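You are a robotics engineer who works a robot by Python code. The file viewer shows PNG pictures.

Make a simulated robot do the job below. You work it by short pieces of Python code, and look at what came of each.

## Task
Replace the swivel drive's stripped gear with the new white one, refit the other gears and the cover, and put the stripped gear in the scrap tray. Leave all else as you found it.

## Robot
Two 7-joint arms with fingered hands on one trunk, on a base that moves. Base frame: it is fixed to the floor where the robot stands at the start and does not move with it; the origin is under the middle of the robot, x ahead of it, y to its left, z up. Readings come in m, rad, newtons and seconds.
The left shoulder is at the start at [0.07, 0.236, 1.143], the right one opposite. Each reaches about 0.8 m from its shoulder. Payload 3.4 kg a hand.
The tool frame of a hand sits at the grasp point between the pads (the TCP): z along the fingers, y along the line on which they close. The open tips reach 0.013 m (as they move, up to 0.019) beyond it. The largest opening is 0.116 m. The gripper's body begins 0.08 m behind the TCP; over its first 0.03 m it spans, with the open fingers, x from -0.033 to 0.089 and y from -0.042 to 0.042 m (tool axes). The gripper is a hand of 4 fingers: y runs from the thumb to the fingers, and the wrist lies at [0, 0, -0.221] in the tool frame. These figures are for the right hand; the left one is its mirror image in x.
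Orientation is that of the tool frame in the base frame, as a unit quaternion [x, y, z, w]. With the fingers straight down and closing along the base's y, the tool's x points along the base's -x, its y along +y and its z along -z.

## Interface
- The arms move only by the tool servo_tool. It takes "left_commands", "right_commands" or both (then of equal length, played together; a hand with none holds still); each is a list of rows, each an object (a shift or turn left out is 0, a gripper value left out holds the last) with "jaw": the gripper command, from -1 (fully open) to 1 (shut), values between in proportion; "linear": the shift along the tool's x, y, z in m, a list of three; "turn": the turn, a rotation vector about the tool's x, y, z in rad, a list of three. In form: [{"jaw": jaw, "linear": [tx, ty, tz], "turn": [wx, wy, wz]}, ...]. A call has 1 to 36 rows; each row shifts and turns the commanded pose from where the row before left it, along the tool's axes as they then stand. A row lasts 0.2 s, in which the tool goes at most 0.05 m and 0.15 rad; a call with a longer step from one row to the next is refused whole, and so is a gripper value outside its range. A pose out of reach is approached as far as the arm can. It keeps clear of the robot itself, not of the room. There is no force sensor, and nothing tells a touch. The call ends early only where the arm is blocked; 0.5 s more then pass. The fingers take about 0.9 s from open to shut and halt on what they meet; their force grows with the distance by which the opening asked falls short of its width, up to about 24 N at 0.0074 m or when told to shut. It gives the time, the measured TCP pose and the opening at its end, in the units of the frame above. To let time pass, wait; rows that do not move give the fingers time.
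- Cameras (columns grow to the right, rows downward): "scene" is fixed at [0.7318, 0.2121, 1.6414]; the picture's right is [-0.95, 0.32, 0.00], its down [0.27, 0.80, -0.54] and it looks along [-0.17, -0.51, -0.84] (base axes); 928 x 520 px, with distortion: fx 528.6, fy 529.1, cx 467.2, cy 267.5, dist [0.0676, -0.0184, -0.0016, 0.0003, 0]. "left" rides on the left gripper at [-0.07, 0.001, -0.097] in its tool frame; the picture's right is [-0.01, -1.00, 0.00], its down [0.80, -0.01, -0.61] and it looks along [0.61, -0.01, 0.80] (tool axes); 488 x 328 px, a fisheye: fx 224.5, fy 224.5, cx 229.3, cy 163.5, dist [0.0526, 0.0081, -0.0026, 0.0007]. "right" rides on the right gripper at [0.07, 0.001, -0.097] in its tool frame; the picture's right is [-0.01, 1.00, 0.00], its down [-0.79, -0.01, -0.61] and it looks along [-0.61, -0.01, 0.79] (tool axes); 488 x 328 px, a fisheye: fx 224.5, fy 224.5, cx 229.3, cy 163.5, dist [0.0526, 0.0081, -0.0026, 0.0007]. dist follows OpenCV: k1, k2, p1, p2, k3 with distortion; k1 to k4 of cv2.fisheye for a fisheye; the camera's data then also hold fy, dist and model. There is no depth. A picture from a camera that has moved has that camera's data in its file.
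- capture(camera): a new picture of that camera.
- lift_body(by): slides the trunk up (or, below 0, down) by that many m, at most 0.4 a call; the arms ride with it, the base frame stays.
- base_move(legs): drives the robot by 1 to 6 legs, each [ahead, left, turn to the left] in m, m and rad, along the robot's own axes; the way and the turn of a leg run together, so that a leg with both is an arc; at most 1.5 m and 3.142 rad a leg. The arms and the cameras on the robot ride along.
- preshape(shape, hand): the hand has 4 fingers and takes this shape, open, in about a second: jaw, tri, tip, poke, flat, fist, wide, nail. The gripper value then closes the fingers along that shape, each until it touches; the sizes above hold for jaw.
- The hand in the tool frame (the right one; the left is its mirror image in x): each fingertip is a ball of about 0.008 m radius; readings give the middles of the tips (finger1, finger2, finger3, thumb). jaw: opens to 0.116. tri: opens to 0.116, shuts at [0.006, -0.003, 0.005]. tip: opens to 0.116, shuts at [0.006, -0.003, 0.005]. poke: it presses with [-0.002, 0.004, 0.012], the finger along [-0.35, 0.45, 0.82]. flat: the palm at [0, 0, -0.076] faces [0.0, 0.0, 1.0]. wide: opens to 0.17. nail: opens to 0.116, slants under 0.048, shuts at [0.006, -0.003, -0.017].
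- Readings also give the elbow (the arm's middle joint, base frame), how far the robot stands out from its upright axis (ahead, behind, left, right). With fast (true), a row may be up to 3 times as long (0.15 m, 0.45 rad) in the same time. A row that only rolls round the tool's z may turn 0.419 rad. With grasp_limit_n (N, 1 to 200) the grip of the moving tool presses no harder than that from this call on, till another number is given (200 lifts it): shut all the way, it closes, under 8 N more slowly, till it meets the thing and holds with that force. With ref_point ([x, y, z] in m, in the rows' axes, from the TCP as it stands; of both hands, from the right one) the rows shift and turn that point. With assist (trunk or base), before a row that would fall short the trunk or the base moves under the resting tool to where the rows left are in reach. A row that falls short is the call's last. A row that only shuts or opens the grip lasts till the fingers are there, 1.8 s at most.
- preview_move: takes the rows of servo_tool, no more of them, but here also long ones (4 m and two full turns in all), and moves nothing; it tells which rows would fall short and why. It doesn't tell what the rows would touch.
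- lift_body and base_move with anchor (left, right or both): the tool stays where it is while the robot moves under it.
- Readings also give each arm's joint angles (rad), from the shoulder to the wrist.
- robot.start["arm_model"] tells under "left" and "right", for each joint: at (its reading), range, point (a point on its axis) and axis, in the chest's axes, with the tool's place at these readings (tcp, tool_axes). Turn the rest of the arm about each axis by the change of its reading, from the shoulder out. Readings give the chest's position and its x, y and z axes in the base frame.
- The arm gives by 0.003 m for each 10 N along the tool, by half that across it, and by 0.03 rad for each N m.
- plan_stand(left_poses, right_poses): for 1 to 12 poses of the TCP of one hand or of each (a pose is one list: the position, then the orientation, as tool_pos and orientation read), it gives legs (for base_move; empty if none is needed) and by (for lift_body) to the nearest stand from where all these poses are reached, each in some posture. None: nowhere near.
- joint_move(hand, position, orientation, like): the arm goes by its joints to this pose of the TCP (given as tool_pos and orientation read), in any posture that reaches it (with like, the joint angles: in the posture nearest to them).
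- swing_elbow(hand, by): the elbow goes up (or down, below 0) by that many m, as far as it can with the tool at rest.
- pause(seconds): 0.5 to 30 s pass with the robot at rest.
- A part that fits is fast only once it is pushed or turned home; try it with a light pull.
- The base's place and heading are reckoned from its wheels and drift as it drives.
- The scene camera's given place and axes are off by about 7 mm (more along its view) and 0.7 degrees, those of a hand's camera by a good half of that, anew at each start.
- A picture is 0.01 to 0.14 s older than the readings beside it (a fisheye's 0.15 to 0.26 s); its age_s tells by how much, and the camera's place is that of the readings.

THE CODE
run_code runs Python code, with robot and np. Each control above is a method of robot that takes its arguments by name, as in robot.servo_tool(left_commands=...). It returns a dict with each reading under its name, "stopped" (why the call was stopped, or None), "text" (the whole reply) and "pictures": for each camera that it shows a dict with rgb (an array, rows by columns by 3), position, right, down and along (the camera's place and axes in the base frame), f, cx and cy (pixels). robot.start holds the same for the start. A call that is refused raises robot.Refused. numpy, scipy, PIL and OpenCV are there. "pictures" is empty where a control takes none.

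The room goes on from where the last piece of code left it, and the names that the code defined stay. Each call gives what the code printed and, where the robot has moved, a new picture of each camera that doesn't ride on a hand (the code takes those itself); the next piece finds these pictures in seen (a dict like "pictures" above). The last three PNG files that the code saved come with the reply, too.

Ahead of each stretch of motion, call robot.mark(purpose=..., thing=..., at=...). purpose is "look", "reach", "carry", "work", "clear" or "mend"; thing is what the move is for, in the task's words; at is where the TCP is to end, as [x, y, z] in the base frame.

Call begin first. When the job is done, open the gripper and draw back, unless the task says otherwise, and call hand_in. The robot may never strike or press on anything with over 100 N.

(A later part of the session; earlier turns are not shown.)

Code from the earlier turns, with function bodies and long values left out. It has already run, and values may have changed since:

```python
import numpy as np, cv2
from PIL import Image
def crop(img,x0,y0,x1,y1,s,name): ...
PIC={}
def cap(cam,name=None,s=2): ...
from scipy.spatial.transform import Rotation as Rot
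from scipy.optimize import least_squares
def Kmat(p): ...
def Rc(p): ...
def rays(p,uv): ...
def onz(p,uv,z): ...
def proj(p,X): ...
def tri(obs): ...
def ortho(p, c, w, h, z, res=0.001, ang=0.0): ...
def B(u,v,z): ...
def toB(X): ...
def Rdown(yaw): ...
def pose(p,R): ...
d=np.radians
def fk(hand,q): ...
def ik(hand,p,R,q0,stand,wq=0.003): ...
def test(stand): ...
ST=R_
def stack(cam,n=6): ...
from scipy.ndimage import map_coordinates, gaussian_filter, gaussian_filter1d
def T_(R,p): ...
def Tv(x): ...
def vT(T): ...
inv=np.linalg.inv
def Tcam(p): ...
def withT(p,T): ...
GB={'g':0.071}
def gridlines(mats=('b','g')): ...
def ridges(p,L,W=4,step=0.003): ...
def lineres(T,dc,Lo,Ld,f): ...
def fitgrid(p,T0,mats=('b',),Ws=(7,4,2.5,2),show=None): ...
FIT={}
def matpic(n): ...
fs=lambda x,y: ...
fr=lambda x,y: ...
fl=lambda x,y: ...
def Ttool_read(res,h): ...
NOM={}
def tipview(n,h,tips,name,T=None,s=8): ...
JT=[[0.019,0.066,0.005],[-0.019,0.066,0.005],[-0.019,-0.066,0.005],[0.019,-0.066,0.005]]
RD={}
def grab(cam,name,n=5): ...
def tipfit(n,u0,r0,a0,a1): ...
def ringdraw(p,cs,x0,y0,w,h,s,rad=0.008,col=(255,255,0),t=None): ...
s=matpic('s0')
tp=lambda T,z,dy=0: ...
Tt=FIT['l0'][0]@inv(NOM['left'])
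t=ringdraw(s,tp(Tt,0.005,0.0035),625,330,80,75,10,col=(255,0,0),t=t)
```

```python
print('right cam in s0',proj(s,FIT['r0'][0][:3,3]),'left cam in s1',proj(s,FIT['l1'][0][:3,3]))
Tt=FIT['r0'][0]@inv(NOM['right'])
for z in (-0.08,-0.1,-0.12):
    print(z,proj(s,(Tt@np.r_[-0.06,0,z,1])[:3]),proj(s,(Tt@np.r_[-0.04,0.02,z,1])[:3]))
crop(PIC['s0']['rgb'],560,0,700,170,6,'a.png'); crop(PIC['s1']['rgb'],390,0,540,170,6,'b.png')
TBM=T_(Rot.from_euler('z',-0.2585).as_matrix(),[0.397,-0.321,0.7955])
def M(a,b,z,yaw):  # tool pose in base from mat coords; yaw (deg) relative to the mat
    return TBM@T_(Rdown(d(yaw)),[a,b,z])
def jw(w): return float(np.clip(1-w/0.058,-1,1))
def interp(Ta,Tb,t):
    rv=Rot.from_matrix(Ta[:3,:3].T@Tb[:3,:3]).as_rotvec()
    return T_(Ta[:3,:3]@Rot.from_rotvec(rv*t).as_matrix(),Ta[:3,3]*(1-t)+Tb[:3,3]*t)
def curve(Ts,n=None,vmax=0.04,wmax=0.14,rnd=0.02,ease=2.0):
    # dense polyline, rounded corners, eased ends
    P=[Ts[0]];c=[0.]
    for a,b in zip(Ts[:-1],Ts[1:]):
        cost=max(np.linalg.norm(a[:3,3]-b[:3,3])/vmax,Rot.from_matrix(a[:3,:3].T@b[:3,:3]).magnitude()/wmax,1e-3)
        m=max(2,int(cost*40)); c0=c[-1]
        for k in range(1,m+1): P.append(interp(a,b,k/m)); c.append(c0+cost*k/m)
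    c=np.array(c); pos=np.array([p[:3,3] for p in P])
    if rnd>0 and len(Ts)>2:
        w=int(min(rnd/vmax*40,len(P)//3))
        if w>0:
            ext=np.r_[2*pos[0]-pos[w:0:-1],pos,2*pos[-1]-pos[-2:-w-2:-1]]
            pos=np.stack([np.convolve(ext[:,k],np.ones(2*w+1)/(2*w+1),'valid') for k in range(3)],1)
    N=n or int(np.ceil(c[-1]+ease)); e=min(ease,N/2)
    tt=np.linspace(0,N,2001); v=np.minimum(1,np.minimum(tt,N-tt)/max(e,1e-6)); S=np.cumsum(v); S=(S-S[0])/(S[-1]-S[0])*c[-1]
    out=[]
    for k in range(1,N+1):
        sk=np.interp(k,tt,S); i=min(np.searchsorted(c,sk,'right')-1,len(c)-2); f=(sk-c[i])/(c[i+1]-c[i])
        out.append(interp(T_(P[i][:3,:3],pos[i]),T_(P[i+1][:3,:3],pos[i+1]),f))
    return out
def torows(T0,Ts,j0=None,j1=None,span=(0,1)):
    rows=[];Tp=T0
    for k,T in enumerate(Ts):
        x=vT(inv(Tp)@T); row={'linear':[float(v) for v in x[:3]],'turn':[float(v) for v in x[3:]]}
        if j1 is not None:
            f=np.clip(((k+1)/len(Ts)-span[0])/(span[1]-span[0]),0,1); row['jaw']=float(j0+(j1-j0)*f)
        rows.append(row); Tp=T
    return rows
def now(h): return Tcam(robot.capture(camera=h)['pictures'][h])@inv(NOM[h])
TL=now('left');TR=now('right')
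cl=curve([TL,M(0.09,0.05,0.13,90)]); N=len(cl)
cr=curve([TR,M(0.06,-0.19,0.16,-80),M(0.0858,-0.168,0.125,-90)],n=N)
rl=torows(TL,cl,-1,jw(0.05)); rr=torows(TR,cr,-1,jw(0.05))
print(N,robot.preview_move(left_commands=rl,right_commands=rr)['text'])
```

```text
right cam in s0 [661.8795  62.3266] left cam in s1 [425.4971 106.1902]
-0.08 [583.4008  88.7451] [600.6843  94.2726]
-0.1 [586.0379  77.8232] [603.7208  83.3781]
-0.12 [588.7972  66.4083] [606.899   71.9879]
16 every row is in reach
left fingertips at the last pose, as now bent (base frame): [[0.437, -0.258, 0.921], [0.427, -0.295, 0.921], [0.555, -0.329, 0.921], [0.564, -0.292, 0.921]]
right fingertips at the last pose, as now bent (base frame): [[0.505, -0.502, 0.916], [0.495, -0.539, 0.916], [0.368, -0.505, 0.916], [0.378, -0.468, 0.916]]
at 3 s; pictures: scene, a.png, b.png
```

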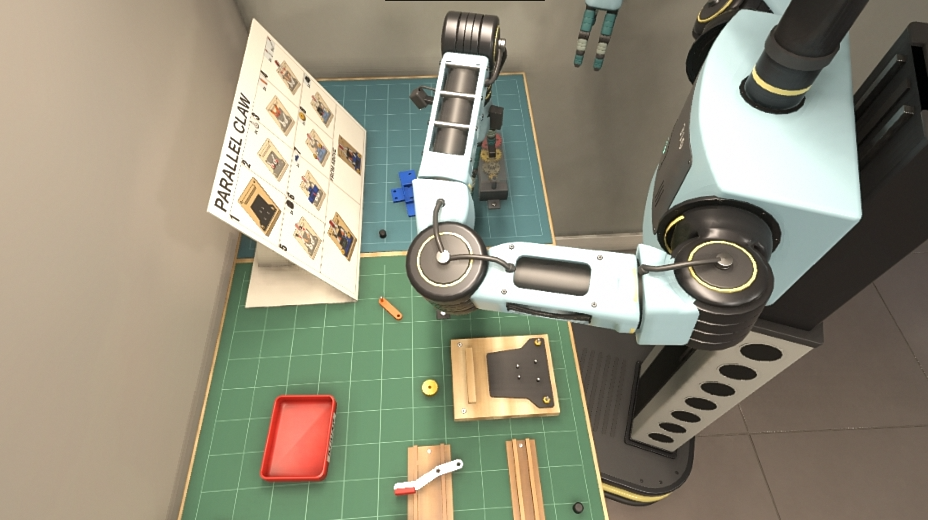

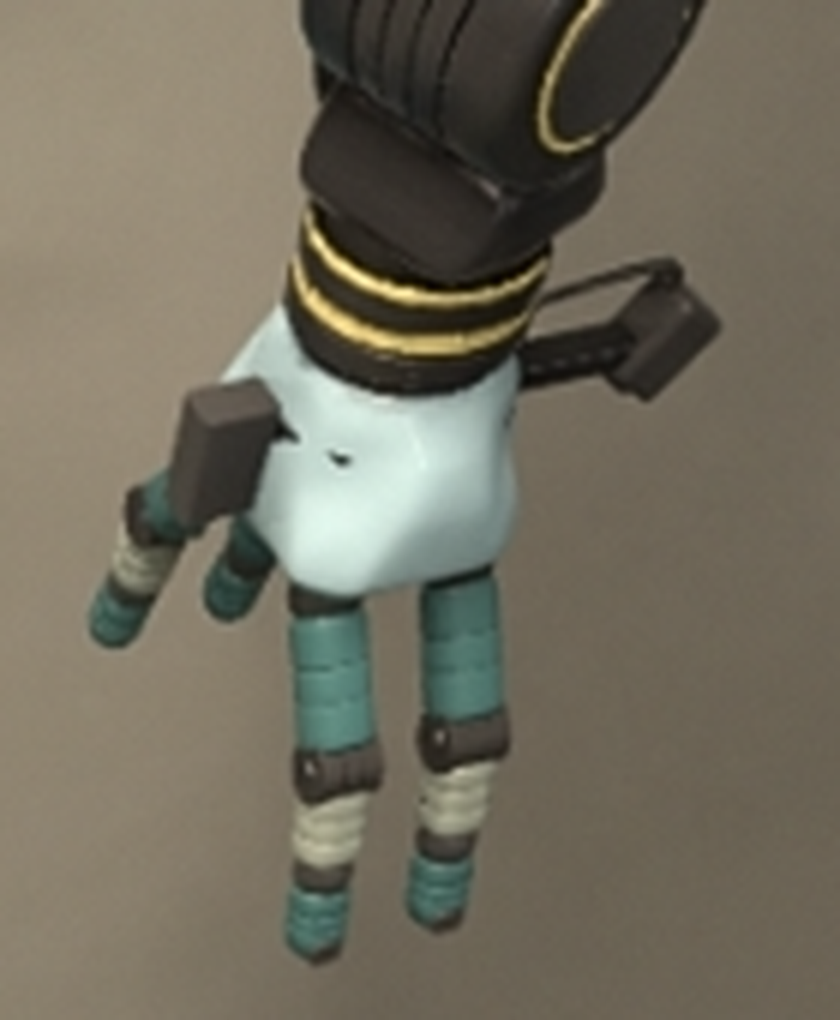

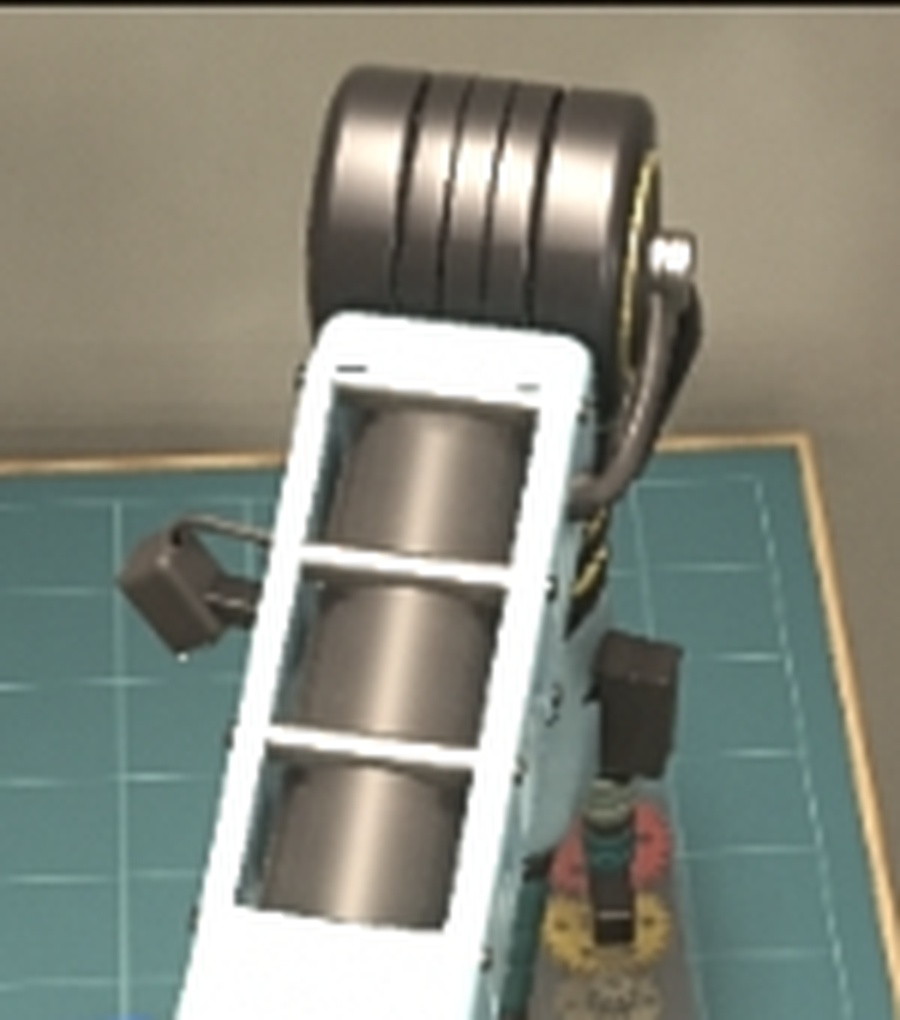

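```python
CMD={'left':cl[-1],'right':cr[-1]}; JAW={'left':jw(0.05),'right':jw(0.05)}
def brief(R_,hs=('left','right')):
    print('t',R_['t'],'stopped',R_['stopped'])
    for h in hs:
        if h+'_tool_pos' in R_:
            print(h,'tcp(mat mm)',np.round((inv(TBM)@np.r_[R_[h+'_tool_pos'],1])[:3]*1000,1),'w',R_[h+'_grip_width'],'q',R_[h+'_joint angles'],'elbow',toB(np.array(R_[h+'_elbow'])))
            print('   tips',R_[h+'_fingertips'])
robot.mark(purpose="reach",thing="swivel drive's cover",at=list(map(float,M(0.0858,-0.168,0.06,-90)[:3,3])))
R_=robot.servo_tool(left_commands=rl,right_commands=rr); print(R_['text']); brief(R_)
def look(h,name,mats=('b','g'),show=True):
    p=grab(h,name); T0=inv(TBM)@Tcam(p)@DT[h]
    T,info=fitgrid(p,T0,mats,Ws=(7,4,2.5,2)); FIT[name]=(T,info)
    print(name,'n',info['n'],'rms %.3f'%info['rms'],'cam in mat',np.round(T[:3,3]*1000,2),'resid vs reading',np.round(vT(inv(T0)@T)*1000,1))
    if show: Image.fromarray(p['rgb']).resize((488*3,328*3),Image.LANCZOS).save(name+'.png')
    return withT(p,T)
DT={'left':np.eye(4),'right':np.eye(4)}
l=look('left','l2'); r=look('right','r2')
```

```text
t: 6.9
left_tool_pos: [0.4962, -0.294, 0.926]
left_orientation: [-0.611, 0.792, 0.0, -0.004]
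left_grip_width: 0.0503
left_shape: jaw
left_fingertips: [[-0.0188, 0.0331, 0.0045], [0.0186, 0.0332, 0.0036], [0.0192, -0.0333, 0.005], [-0.0197, -0.0329, 0.0037]]
left_joint angles: [1.388, 0.497, -1.391, 2.136, -1.66, 1.726, 1.991]
left_elbow: [0.6641, -0.0383, 1.1038]
right_tool_pos: [0.436, -0.5043, 0.9214]
right_orientation: [0.793, 0.609, 0.0, 0.002]
right_grip_width: 0.0497
right_shape: jaw
right_fingertips: [[0.0188, 0.0334, 0.005], [-0.0194, 0.0338, 0.0055], [-0.0192, -0.0327, 0.0051], [0.0193, -0.033, 0.0052]]
right_joint angles: [-0.838, 2.482, 0.752, 2.061, 1.963, -1.068, 0.691]
right_elbow: [0.1742, -0.5883, 1.2801]
left joints allow a turn about the tool's z of: [4.887, -1.047]
right joints allow a turn about the tool's z of: [2.269, -3.665]
trunk travel left (down, up): [-0.65, 0.29]
robot x, y, heading: [0.2034, -0.1241, -0.633]
stands out: [0.483, 0.263, 0.403, 0.463]
chest position: [0.2037, -0.1282, 1.1422]
chest axes: [[0.8063, -0.5915, -0.0026], [0.5915, 0.8063, 0.0004], [0.0018, -0.0018, 1.0]]
t 6.9 stopped None
left tcp(mat mm) [ 89.   51.5 130.5] w 0.0503 q [1.388, 0.497, -1.391, 2.136, -1.66, 1.726, 1.991] elbow [0.2054 0.3156 1.1038]
   tips [[-0.0188, 0.0331, 0.0045], [0.0186, 0.0332, 0.0036], [0.0192, -0.0333, 0.005], [-0.0197, -0.0329, 0.0037]]
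right tcp(mat mm) [  84.6 -167.2  125.9] w 0.0497 q [-0.838, 2.482, 0.752, 2.061, 1.963, -1.068, 0.691] elbow [-0.1254 -0.3424  1.2801]
   tips [[0.0188, 0.0334, 0.005], [-0.0194, 0.0338, 0.0055], [-0.0192, -0.0327, 0.0051], [0.0193, -0.033, 0.0052]]
l2 n 439 rms 0.197 cam in mat [ 87.81 117.87 225.2 ] resid vs reading [-1.5  0.5  2.7 -8.5  2.3 -4.3]
r2 n 428 rms 0.206 cam in mat [ 88.21 -99.04 221.33] resid vs reading [ 2.2  0.2  2.1 -4.9 -5.   2.5]
at 7 s; pictures: scene, l2.png, r2.png
```

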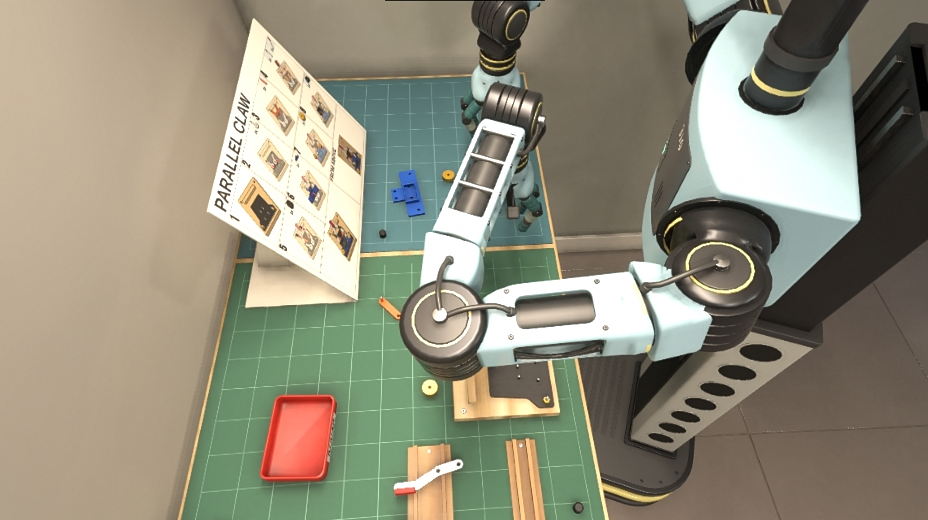

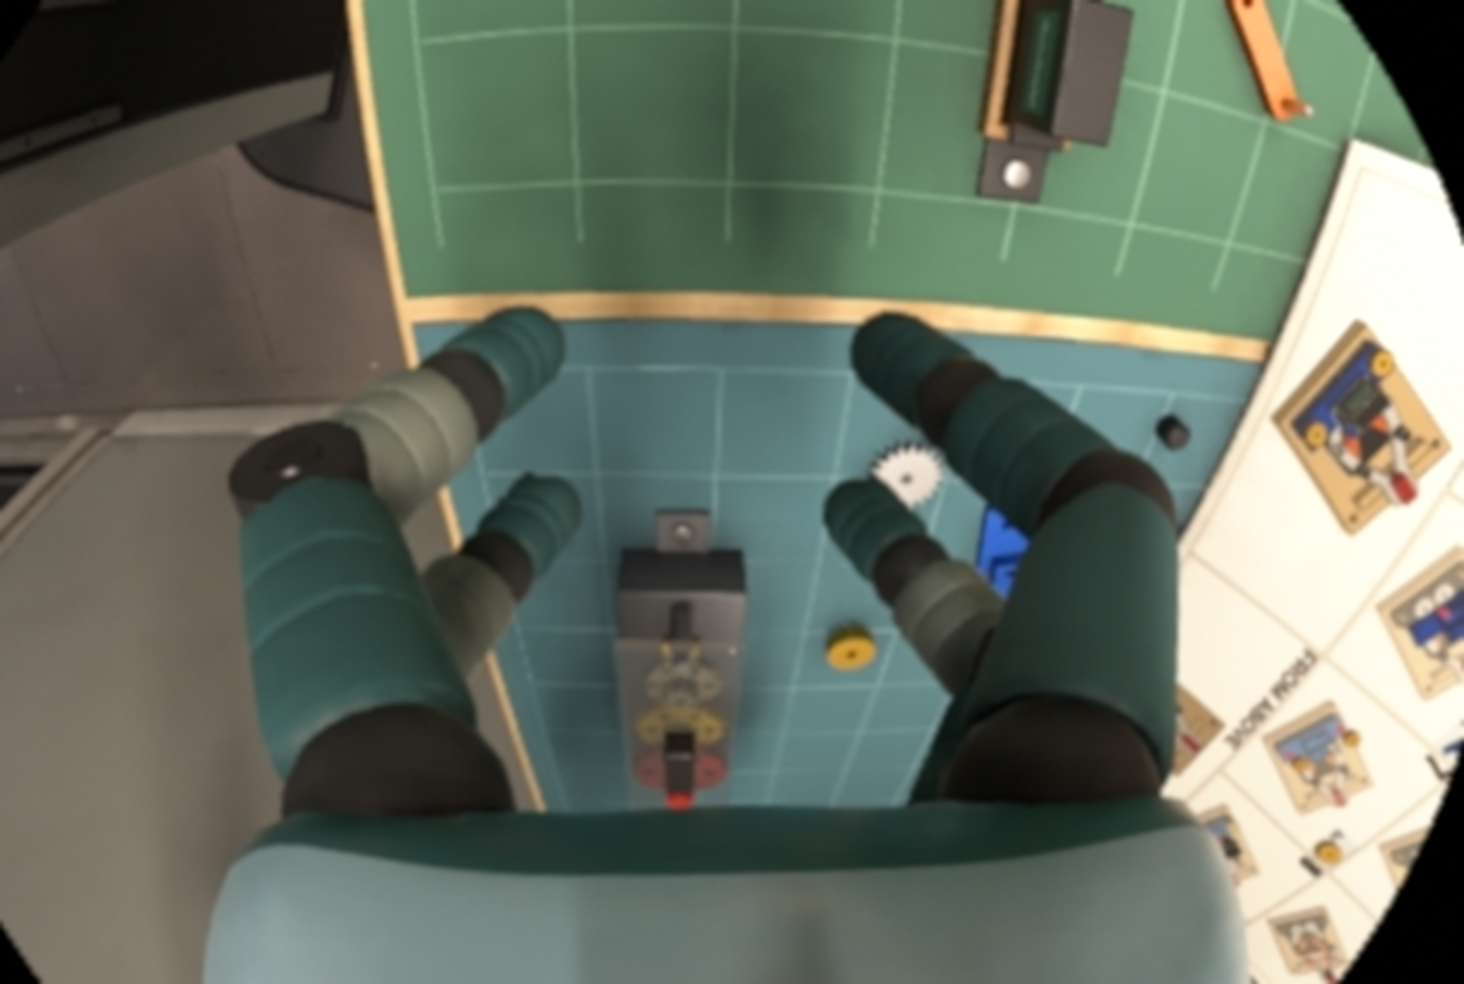

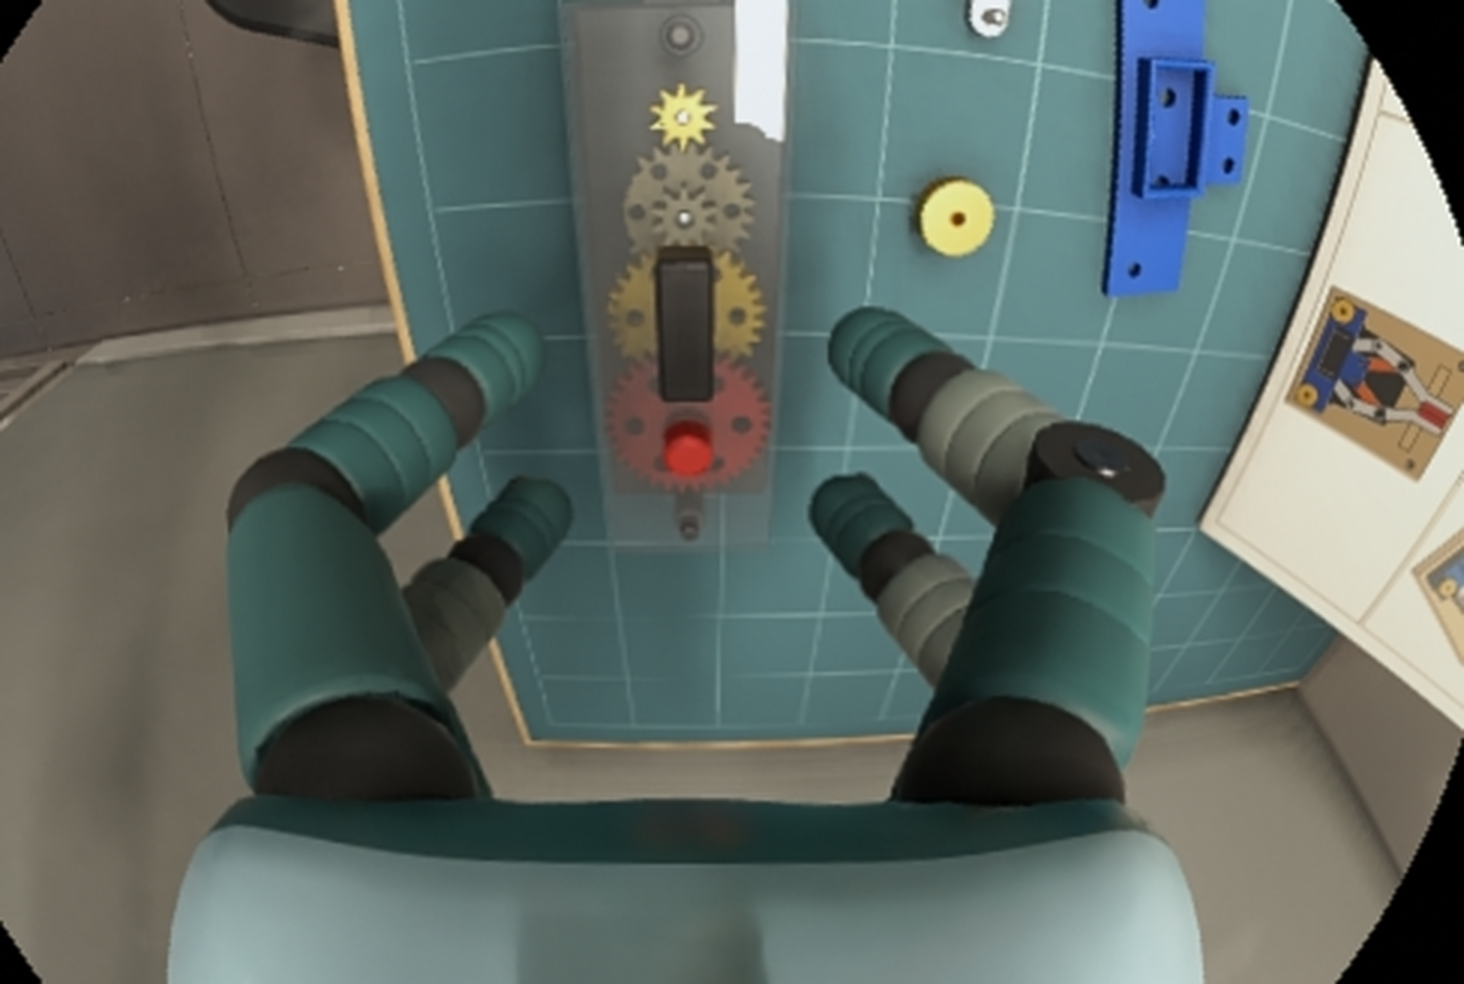

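```python
def tipsreport(n,h,items,ys):
    out={}
    for k,u0,r0,a0,a1 in items:
        c,ang,e=tipfit(n,u0,r0,a0,a1); dv=NOM[h][:3,:3]@c; o=NOM[h][:3,3]; out[k]=(c,ang)
        X=o+dv*(ys[k]-o[1])/dv[1]; D=np.linalg.norm(X-o); X2=o+dv*(0.005-o[2])/dv[2]; X3=o+dv*(0.011-o[2])/dv[2]
        print(n,k,'at nominal y',np.round(X*1000,1),'radius %.1f'%(np.sin(ang)*D*1000),'err %.2f'%e,'at z5',np.round(X2*1000,1),'at z11',np.round(X3*1000,1))
    return out
TIPS={}
TIPS['r2']=tipsreport('r2','right',[(3,(167.5,116.5),13,-50,110),(0,(289,115),13,70,230),(2,(179,170),11.5,-50,80),(1,(281,169),11.5,100,230)],[.033,.033,-.033,-.033])
TIPS['l2']=tipsreport('l2','left',[(1,(174.5,115.5),13,-50,110),(2,(297,117),13,70,230),(0,(182,169.5),11.5,-50,80),(3,(286,170.5),11.5,100,230)],[.033,.033,-.033,-.033])
crop(r['rgb'],170,0,300,200,7,'a.png')
Image.fromarray(ortho(r,(0.086,-0.17),0.19,0.08,0.043,0.00013,0)).save('b.png')
```

```text
r2 3 at nominal y [ 19.3 -33.    8.2] radius 7.3 err 0.58 at z5 [ 20.8 -32.    5. ] at z11 [ 18.  -33.9  11. ]
r2 0 at nominal y [17.9 33.  10.5] radius 7.9 err 0.07 at z5 [20.6 31.4  5. ] at z11 [17.7 33.1 11. ]
r2 2 at nominal y [-21.6 -33.   13.5] radius 8.0 err 0.14 at z5 [-14.7 -30.4   5. ] at z11 [-19.6 -32.2  11. ]
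r2 1 at nominal y [-19.3  33.   10.8] radius 7.7 err 0.12 at z5 [-14.6  31.3   5. ] at z11 [-19.5  33.1  11. ]
l2 1 at nominal y [-13.3  33.   24.3] radius 8.6 err 0.07 at z5 [-22.2  27.8   5. ] at z11 [-19.5  29.4  11. ]
l2 2 at nominal y [-23.9 -33.    0.9] radius 6.8 err 0.07 at z5 [-22.  -34.4   5. ] at z11 [-19.2 -36.4  11. ]
l2 0 at nominal y [27.3 33.  23. ] radius 8.8 err 0.10 at z5 [12.7 28.1  5. ] at z11 [17.6 29.7 11. ]
l2 3 at nominal y [ 10.4 -33.    1.8] radius 7.0 err 0.12 at z5 [ 13.  -34.1   5. ] at z11 [ 17.9 -36.1  11. ]
at 7 s; pictures: a.png, b.png
```

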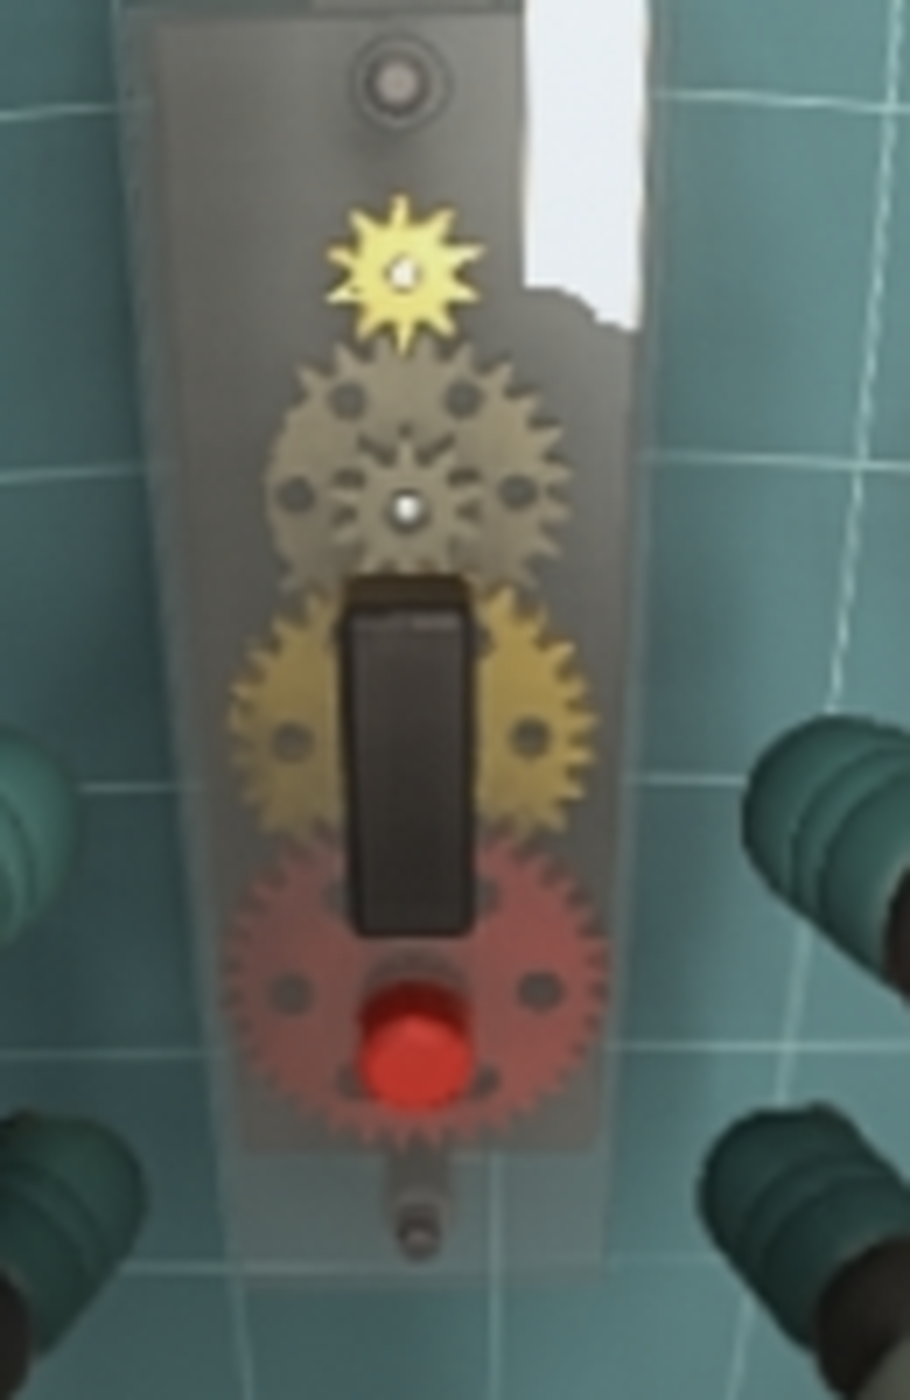

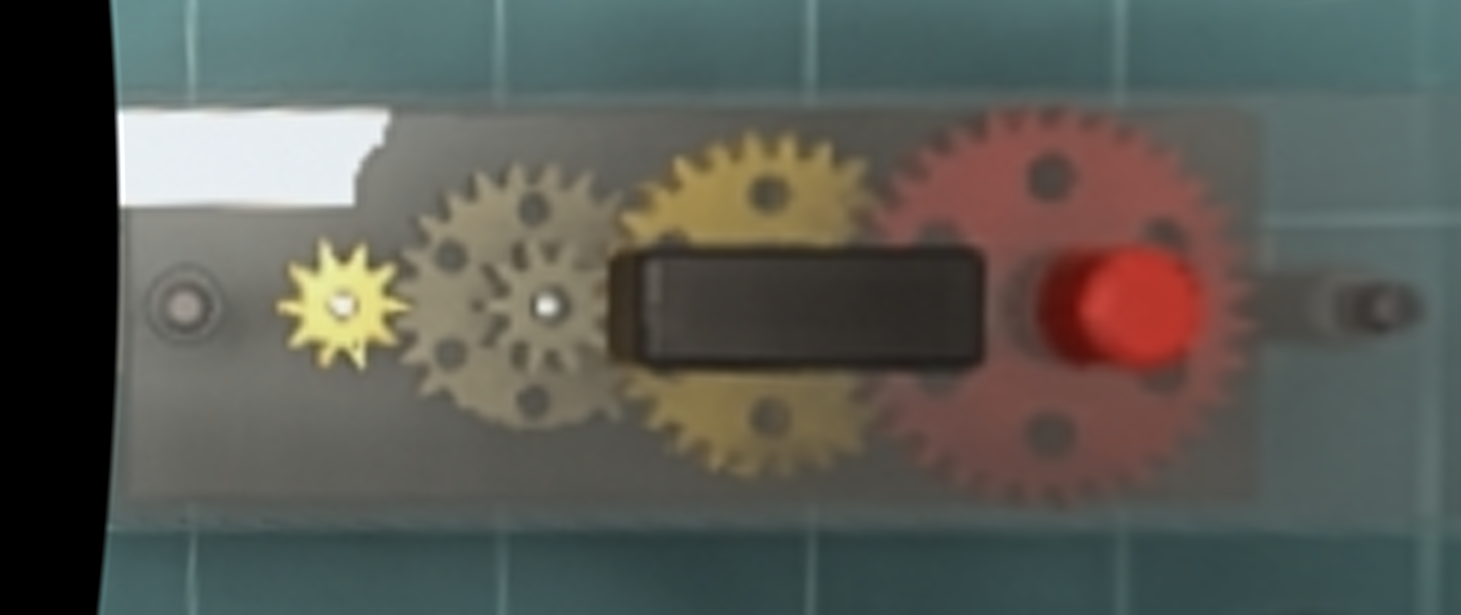

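```python
TIPOBS=[]  # (hand, ray in cam, tip in tool)
for n,h,items in [('l0','left',[(1,(116.5,117),12.5,-10,150),(2,(352,121),12.5,35,190),(0,(131.5,169),11,0,140),(3,(335,171),11,40,185)]),
                  ('r1','right',[(3,(114,120),12.5,-10,150),(2,(130,170.5),11,0,120)]),('r0','right',[(0,(346,117),12.5,35,190),(1,(330,168.5),11,60,185)])]:
    for k,u0,r0,a0,a1 in items: TIPOBS.append((h,tipfit(n,u0,r0,a0,a1)[0],np.array(JT[k])))
for n,h in (('l2','left'),('r2','right')):
    for k,(c,ang) in TIPS[n].items():
        if (n,k)!=('r2',3): TIPOBS.append((h,c,np.array(JT[k])*[1,0.5,1]))
NOM['left'][:3,3]=[-0.0695,0.0005,-0.0966]; NOM['right'][:3,3]=[0.0695,0.0007,-0.097]
VIEWS=['l1','l2','r1','r2']
HAND=lambda n:'left' if n[0]=='l' else 'right'
def calib(verbose=True):
    global TBM,DT,MNT
    def parts(x):
        return {'left':Tv(x[:6]),'right':Tv(x[6:12])},T_(Rot.from_rotvec(x[15:18]).as_matrix(),x[12:15])
    def f(x):
        D,TB=parts(x); r=[]
        for n in VIEWS:
            e=vT(inv(FIT[n][0])@inv(TB)@Tcam(PIC[n])@D[HAND(n)]); r+=list(e[:3]/0.0007)+list(e[3:]/0.002)
        for h,c,X in TIPOBS:
            Xc=(inv(NOM[h]@D[h])@np.r_[X,1])[:3]; r+=list((Xc/np.linalg.norm(Xc)-c)/0.0015)
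        r+=list(x[15:17]/0.002)+list(x[3:6]/0.01)+list(x[9:12]/0.01)
        return np.array(r)
    o=least_squares(f,np.r_[np.zeros(12),TBM[:3,3],0,0,-0.2585],x_scale=0.001)
    DT,TBM=parts(o.x); MNT={h:NOM[h]@DT[h] for h in DT}
    if verbose:
        print('TBM',vT(TBM))
        for h in DT: print(h,'mount',MNT[h][:3,3],'rot',vT(DT[h])[3:])
        for n in VIEWS:
            A=FIT[n][0]@inv(MNT[HAND(n)]); Bm=inv(TBM)@Tcam(PIC[n])@inv(NOM[HAND(n)])
            print(n,'tcp by grid',np.round(A[:3,3]*1000,1),'minus by reading',np.round((A[:3,3]-Bm[:3,3])*1000,1),np.round(Rot.from_matrix(A[:3,:3]@Bm[:3,:3].T).as_rotvec()*1000,1))
        print('tip resid',np.round(o.fun[6*len(VIEWS):-8].std(),2))
calib()
r=matpic('r2'); l=matpic('l1'); s=matpic('s0'); r0=matpic('r0')
f2=lambda x,y:(170+(x+.5)/7-.5,(y+.5)/7-.5)
for n,obs in [('handle NL',[(s,fs(752,314)),(r0,fr(460,502)),(l,fl(780,607)),(r,f2(340,612))]),('handle FL',[(s,fs(718,314)),(r0,fr(452,540)),(l,fl(762,527)),(r,f2(474,610))]),
  ('handle FR',[(s,fs(708,238)),(l,fl(992,465)),(r,f2(476,937))]),('handle NR',[(s,fs(745,237)),(l,fl(998,538)),(r,f2(353,938))]),
  ('postL',[(r,f2(398,84)),(l,fl(393,627)),(r0,fr(695,522))]),('postR',[(r,f2(419,1240)),(l,fl(1248,392)),(s,fs(711,146))]),('red top',[(r,f2(417,1065)),(s,fs(718,204)),(l,fl(1098,455))]),
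  ('pinion',[(r,f2(404,272)),(r0,fr(612,430)),(l,fl(480,527))]),('beige',[(r,f2(407,507)),(r0,fr(497,430)),(l,fl(662,497))]),
  ('red far',[(r,f2(540,991)),(s,fs(670,242)),(l,fl(1033,315))]),('red near',[(r,f2(291,995)),(s,fs(765,239)),(l,fl(1035,515))]),
  ('yel far',[(r,f2(530,738)),(s,fs(682,326)),(l,fl(822,355))]),('yel near',[(r,f2(293,741)),(s,fs(768,321)),(r0,fr(366,357))]),
  ('beige far',[(r,f2(518,493)),(s,fs(692,405)),(l,fl(628,395))]),('beige near',[(r,f2(296,495)),(s,fs(770,400)),(r0,fr(501,365)),(l,fl(641,553))])]:
    X,e=tri(obs); print(n,np.round(X*1000,1),np.abs(e).max())
```

```text
TBM [ 0.3966 -0.3192  0.8023  0.0005  0.0005 -0.257 ]
left mount [-0.0694  0.0041 -0.1017] rot [-0.0083  0.0025 -0.0052]
right mount [ 0.0707  0.0015 -0.1032] rot [-0.0063 -0.0053  0.0008]
l1 tcp by grid [138.6 -25.4 176.2] minus by reading [-1.7  0.6  0.9] [-1.5  1.3  0.4]
l2 tcp by grid [ 91.2  47.7 124. ] minus by reading [ 1.1 -0.2 -0.1] [0.2 0.2 0.6]
r1 tcp by grid [-123.  -322.8  181. ] minus by reading [-0.3  0.5  0.3] [-0.1 -0.3  0.8]
r2 tcp by grid [  87.1 -170.   118.3] minus by reading [ 0.9 -0.8 -1.1] [ 1.8 -0.7  0.4]
tip resid 1.03
handle NL [  80.  -149.    72.9] 1.3
handle FL [  92.1 -149.    72.9] 1.3
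handle FR [  92.5 -184.5   73.6] 0.9
handle NR [  79.5 -187.1   70.4] 0.3
postL [ 86.1 -99.1  59.9] 0.4
postR [  86.  -240.8   60.2] 0.3
red top [  86.4 -206.6   67.1] 0.2
pinion [  86.  -120.2   37.6] 0.5
beige [  86.  -145.8   44.4] 0.8
red far [ 102.1 -206.7   50.9] 0.3
red near [  69.9 -207.2   50.2] 0.4
yel far [ 100.5 -175.    43.4] 0.2
yel near [  71.6 -174.7   44. ] 0.4
beige far [  99.1 -146.4   36.1] 0.3
beige near [  73.2 -146.1   36.5] 0.3
at 7 s; pictures: none, as the robot has not moved
```

```python
CUR={}
def tool(n): return FIT[n][0]@inv(MNT[HAND(n)])
def P(a,b,z,yaw): return T_(Rdown(d(yaw)),np.array([a,b,z])/1000)   # mat frame, mm and deg
def show(T):
    e=Rot.from_matrix(T[:3,:3]@np.diag([-1.,1,-1])); z=T[:3,2]
    return 'pos %s yaw %.2f tilt(a,b) %.2f %.2f'%(np.round(T[:3,3]*1000,2),np.degrees(e.as_euler('zyx')[0]),np.degrees(z[0]),np.degrees(z[1]))
def look(h,name,mats=('b','g'),png=True,n=5):
    p=grab(h,name,n); T0=inv(TBM)@Tcam(p)@DT[h]
    T,info=fitgrid(p,T0,mats,Ws=(5,3,2,2)); FIT[name]=(T,info); CUR[h]=tool(name)
    print(name,'n',info['n'],'rms %.2f'%info['rms'],'| grid',show(CUR[h]),'| reading',show(T0@inv(MNT[h])))
    if png: Image.fromarray(p['rgb']).resize((488*3,328*3),Image.LANCZOS).save(name+'.png')
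    return withT(p,T)
def plan(h,Ts,w=None,span=(0,1),n=None,**kw):
    c=curve([CUR[h]]+list(Ts),n=n,**kw)
    return torows(CUR[h],c,JAW[h],None if w is None else jw(w),span)
def run(h,rows,end=None,**kw):
    R_=robot.servo_tool(**{h+'_commands':rows},**kw)
    for r_ in rows:
        CUR[h]=CUR[h]@Tv(np.r_[r_.get('linear',[0,0,0]),r_.get('turn',[0,0,0])])
        if 'jaw' in r_: JAW[h]=r_['jaw']
    brief(R_,(h,)); 
    if 'short' in R_['text'] or R_['stopped']: print(R_['text'])
    return R_
def mark(purpose,thing,T): robot.mark(purpose=purpose,thing=thing,at=list(map(float,(TBM@T)[:3,3])))
CUR['right']=tool('r2'); CUR['left']=tool('l2'); print(show(CUR['right']))
G=P(86,-167,75,-90); mark('reach',"swivel drive's cover",G)
run('right',plan('right',[G],w=0.026,span=(0,0.8),vmax=0.015))
r=look('right','r3')
```

```text
pos [  87.08 -170.    118.31] yaw -90.06 tilt(a,b) 0.25 -0.15
t 8.5 stopped None
right tcp(mat mm) [  84.5 -165.5   76.2] w 0.0258 q [-0.953, 2.513, 0.733, 2.046, 1.868, -0.995, 0.744] elbow [-0.1026 -0.3437  1.2605]
   tips [[0.0189, 0.0205, 0.0055], [-0.0192, 0.0216, 0.0044], [-0.0191, -0.0217, 0.0054], [0.0183, -0.0206, 0.0048]]
r3 n 429 rms 0.19 | grid pos [  85.3  -166.95   75.68] yaw -90.09 tilt(a,b) -0.43 -0.10 | reading pos [  84.57 -165.4    76.04] yaw -90.25 tilt(a,b) -0.42 -0.14
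at 9 s; pictures: scene, r3.png
```

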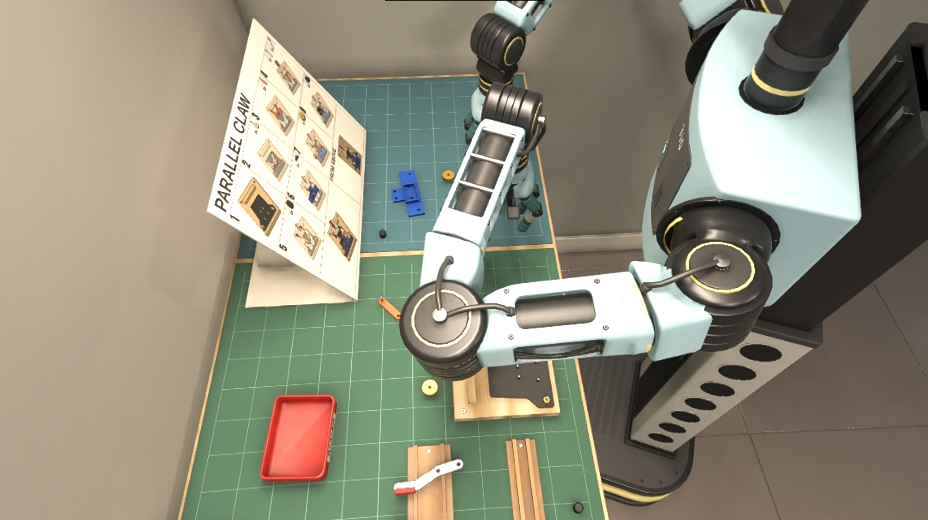

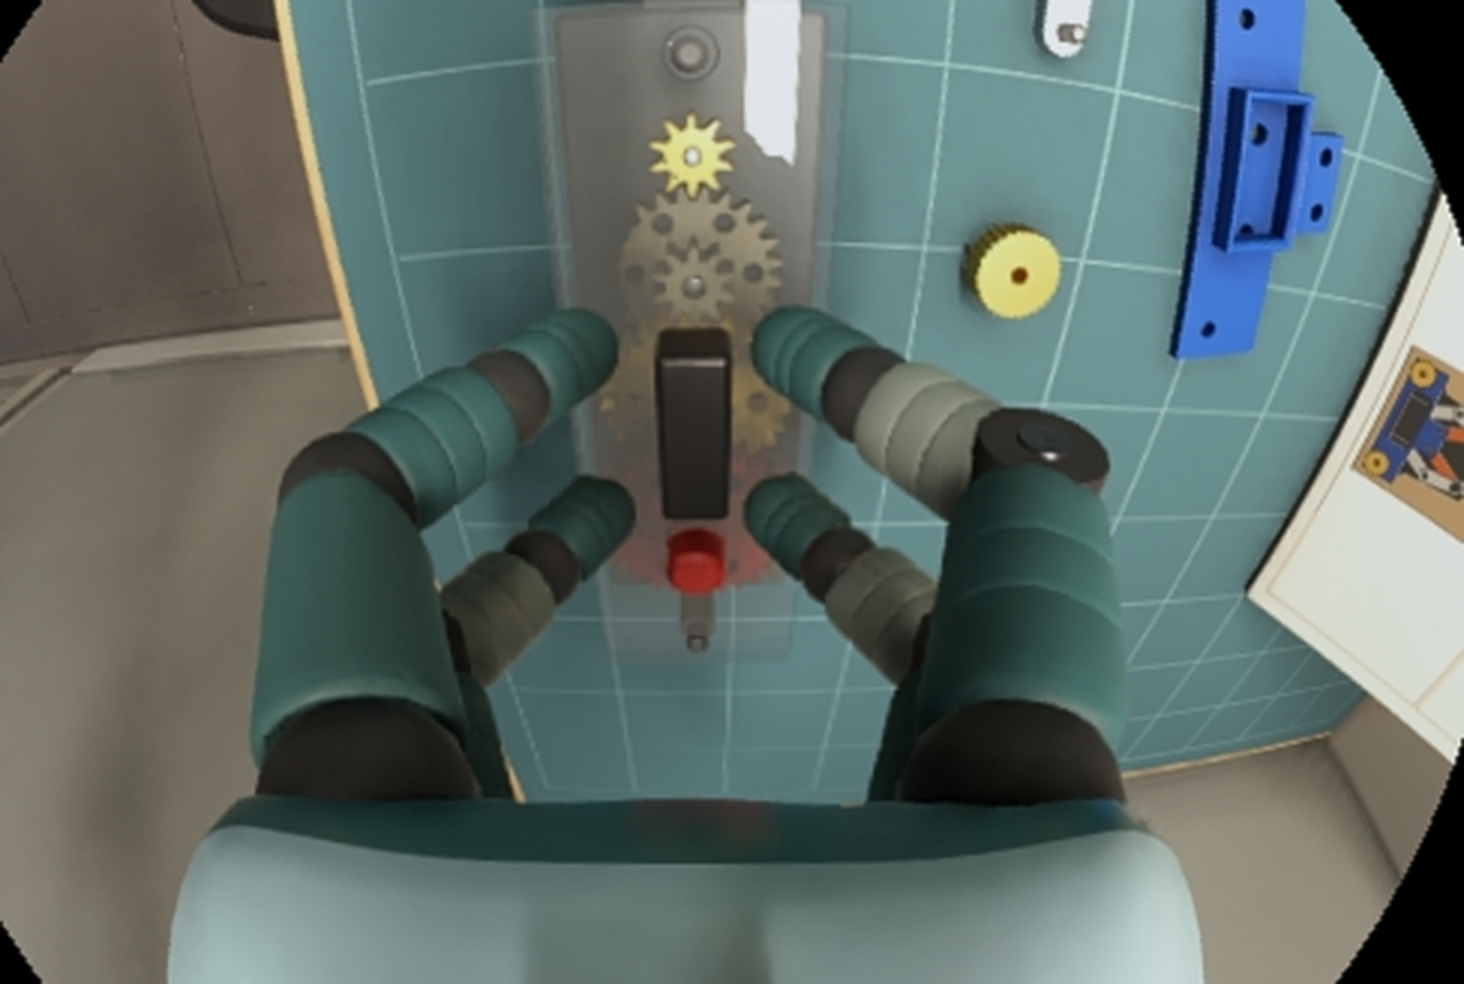

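```python
def shift(h,da,db,dz):
    T=CUR[h].copy(); T[:3,3]+=np.array([da,db,dz])/1000; return T
rows=torows(CUR['right'],[shift('right',0.9,0,-1.0)],JAW['right'],jw(0.018))+[{'jaw':1.0}]
run('right',rows,grasp_limit_n=15)
r=look('right','r4')
```

```text
t 10.1 stopped None
right tcp(mat mm) [  84.4 -164.6   74. ] w 0.0109 q [-0.96, 2.519, 0.733, 2.04, 1.868, -0.993, 0.742] elbow [-0.1034 -0.3428  1.2612]
   tips [[0.0192, 0.0135, 0.0038], [-0.0189, 0.0132, 0.0031], [-0.0191, -0.0119, 0.0037], [0.019, -0.012, 0.0044]]
r4 n 428 rms 0.19 | grid pos [  85.73 -166.22   74.29] yaw -90.05 tilt(a,b) -0.44 -0.12 | reading pos [  86.07 -164.66   75.24] yaw -90.17 tilt(a,b) -0.47 -0.06
at 10 s; pictures: scene, r4.png
```

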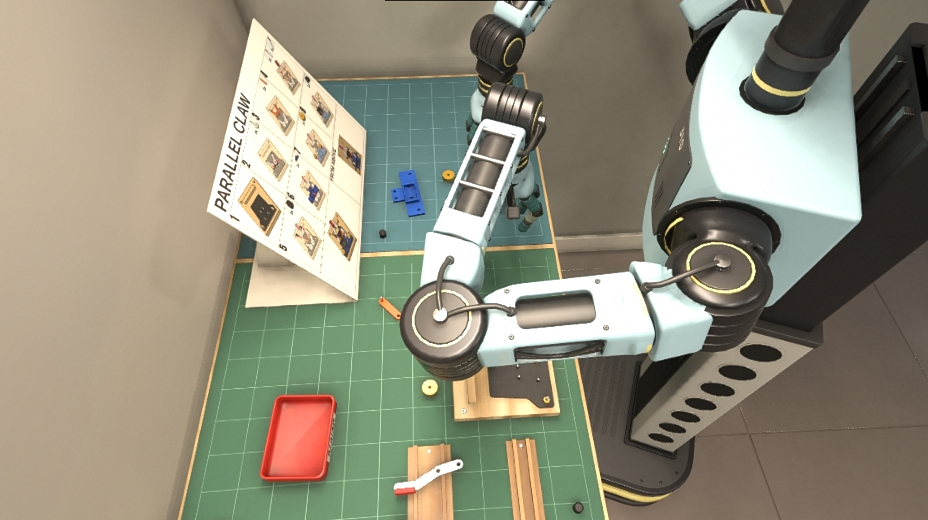

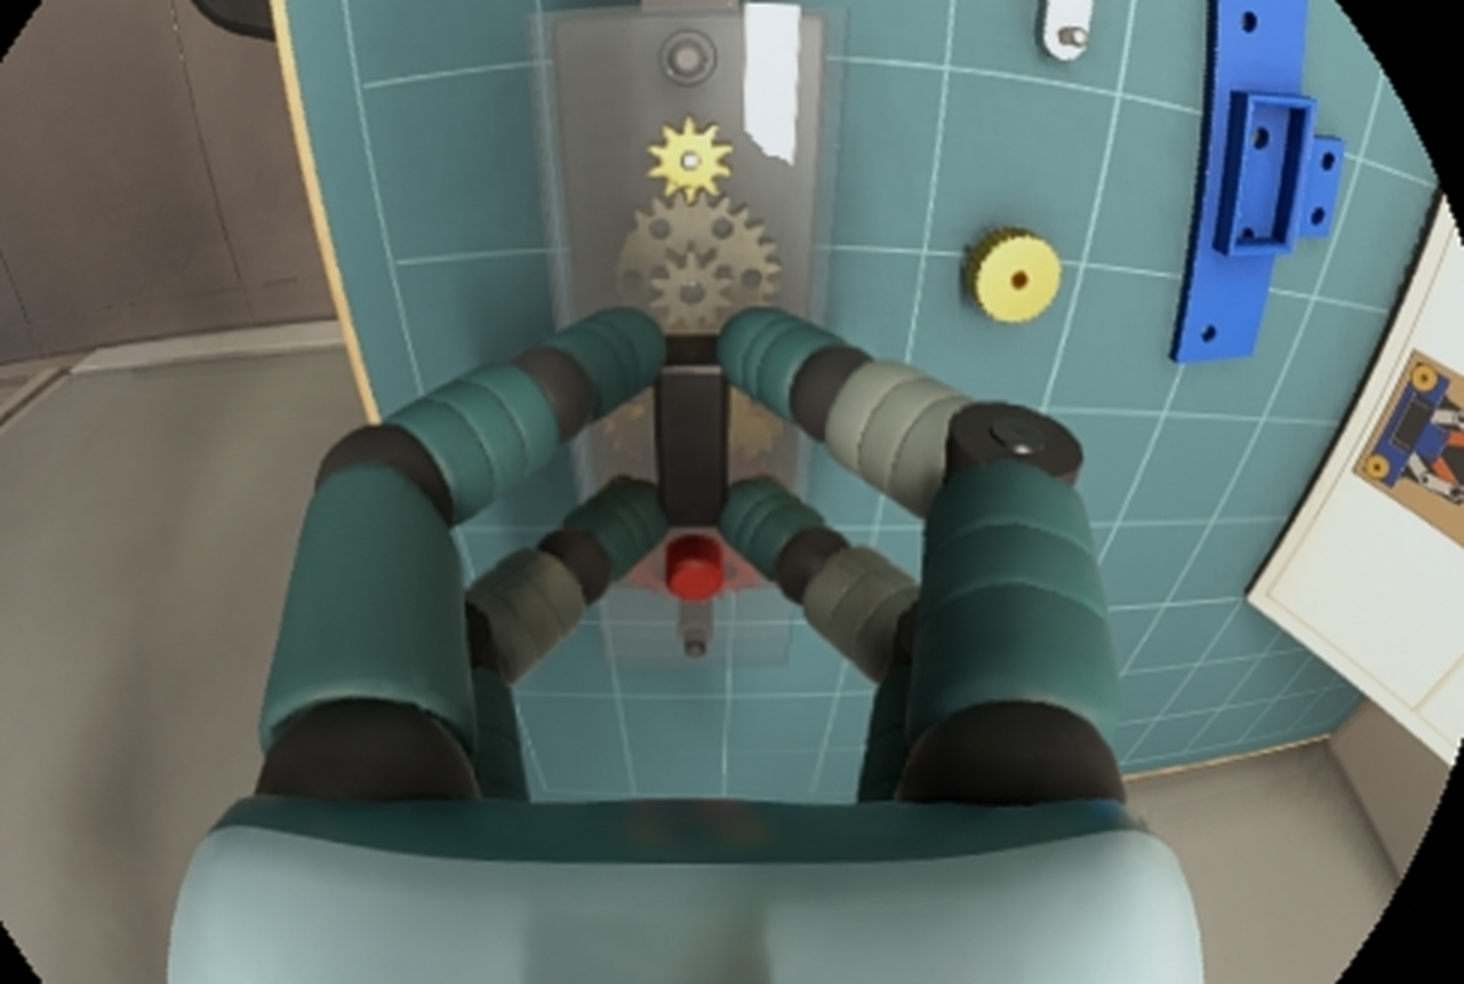

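```python
COVER_ON=CUR['right'].copy()
COVER_PARK=P(178,-285,17.3,-90)
mark('carry',"cover",COVER_PARK)
rows=torows(CUR['right'],[shift('right',0,0,z) for z in (1.5,4,8,13,20,27,32)])
run('right',rows)
r=look('right','r5')
```

```text
t 12.0 stopped None
right tcp(mat mm) [  85.8 -165.2  106.4] w 0.0107 q [-0.89, 2.489, 0.766, 2.053, 1.932, -1.063, 0.712] elbow [-0.1177 -0.3446  1.273 ]
   tips [[0.0196, 0.0102, 0.0033], [-0.0187, 0.0122, 0.0037], [-0.0191, -0.0119, 0.0037], [0.0188, -0.0081, 0.0026]]
r5 n 445 rms 0.21 | grid pos [  86.25 -166.16  103.93] yaw -90.10 tilt(a,b) -0.37 -0.16 | reading pos [  85.92 -164.74  106.24] yaw -90.20 tilt(a,b) -0.54 -0.06
at 12 s; pictures: scene, r5.png
```

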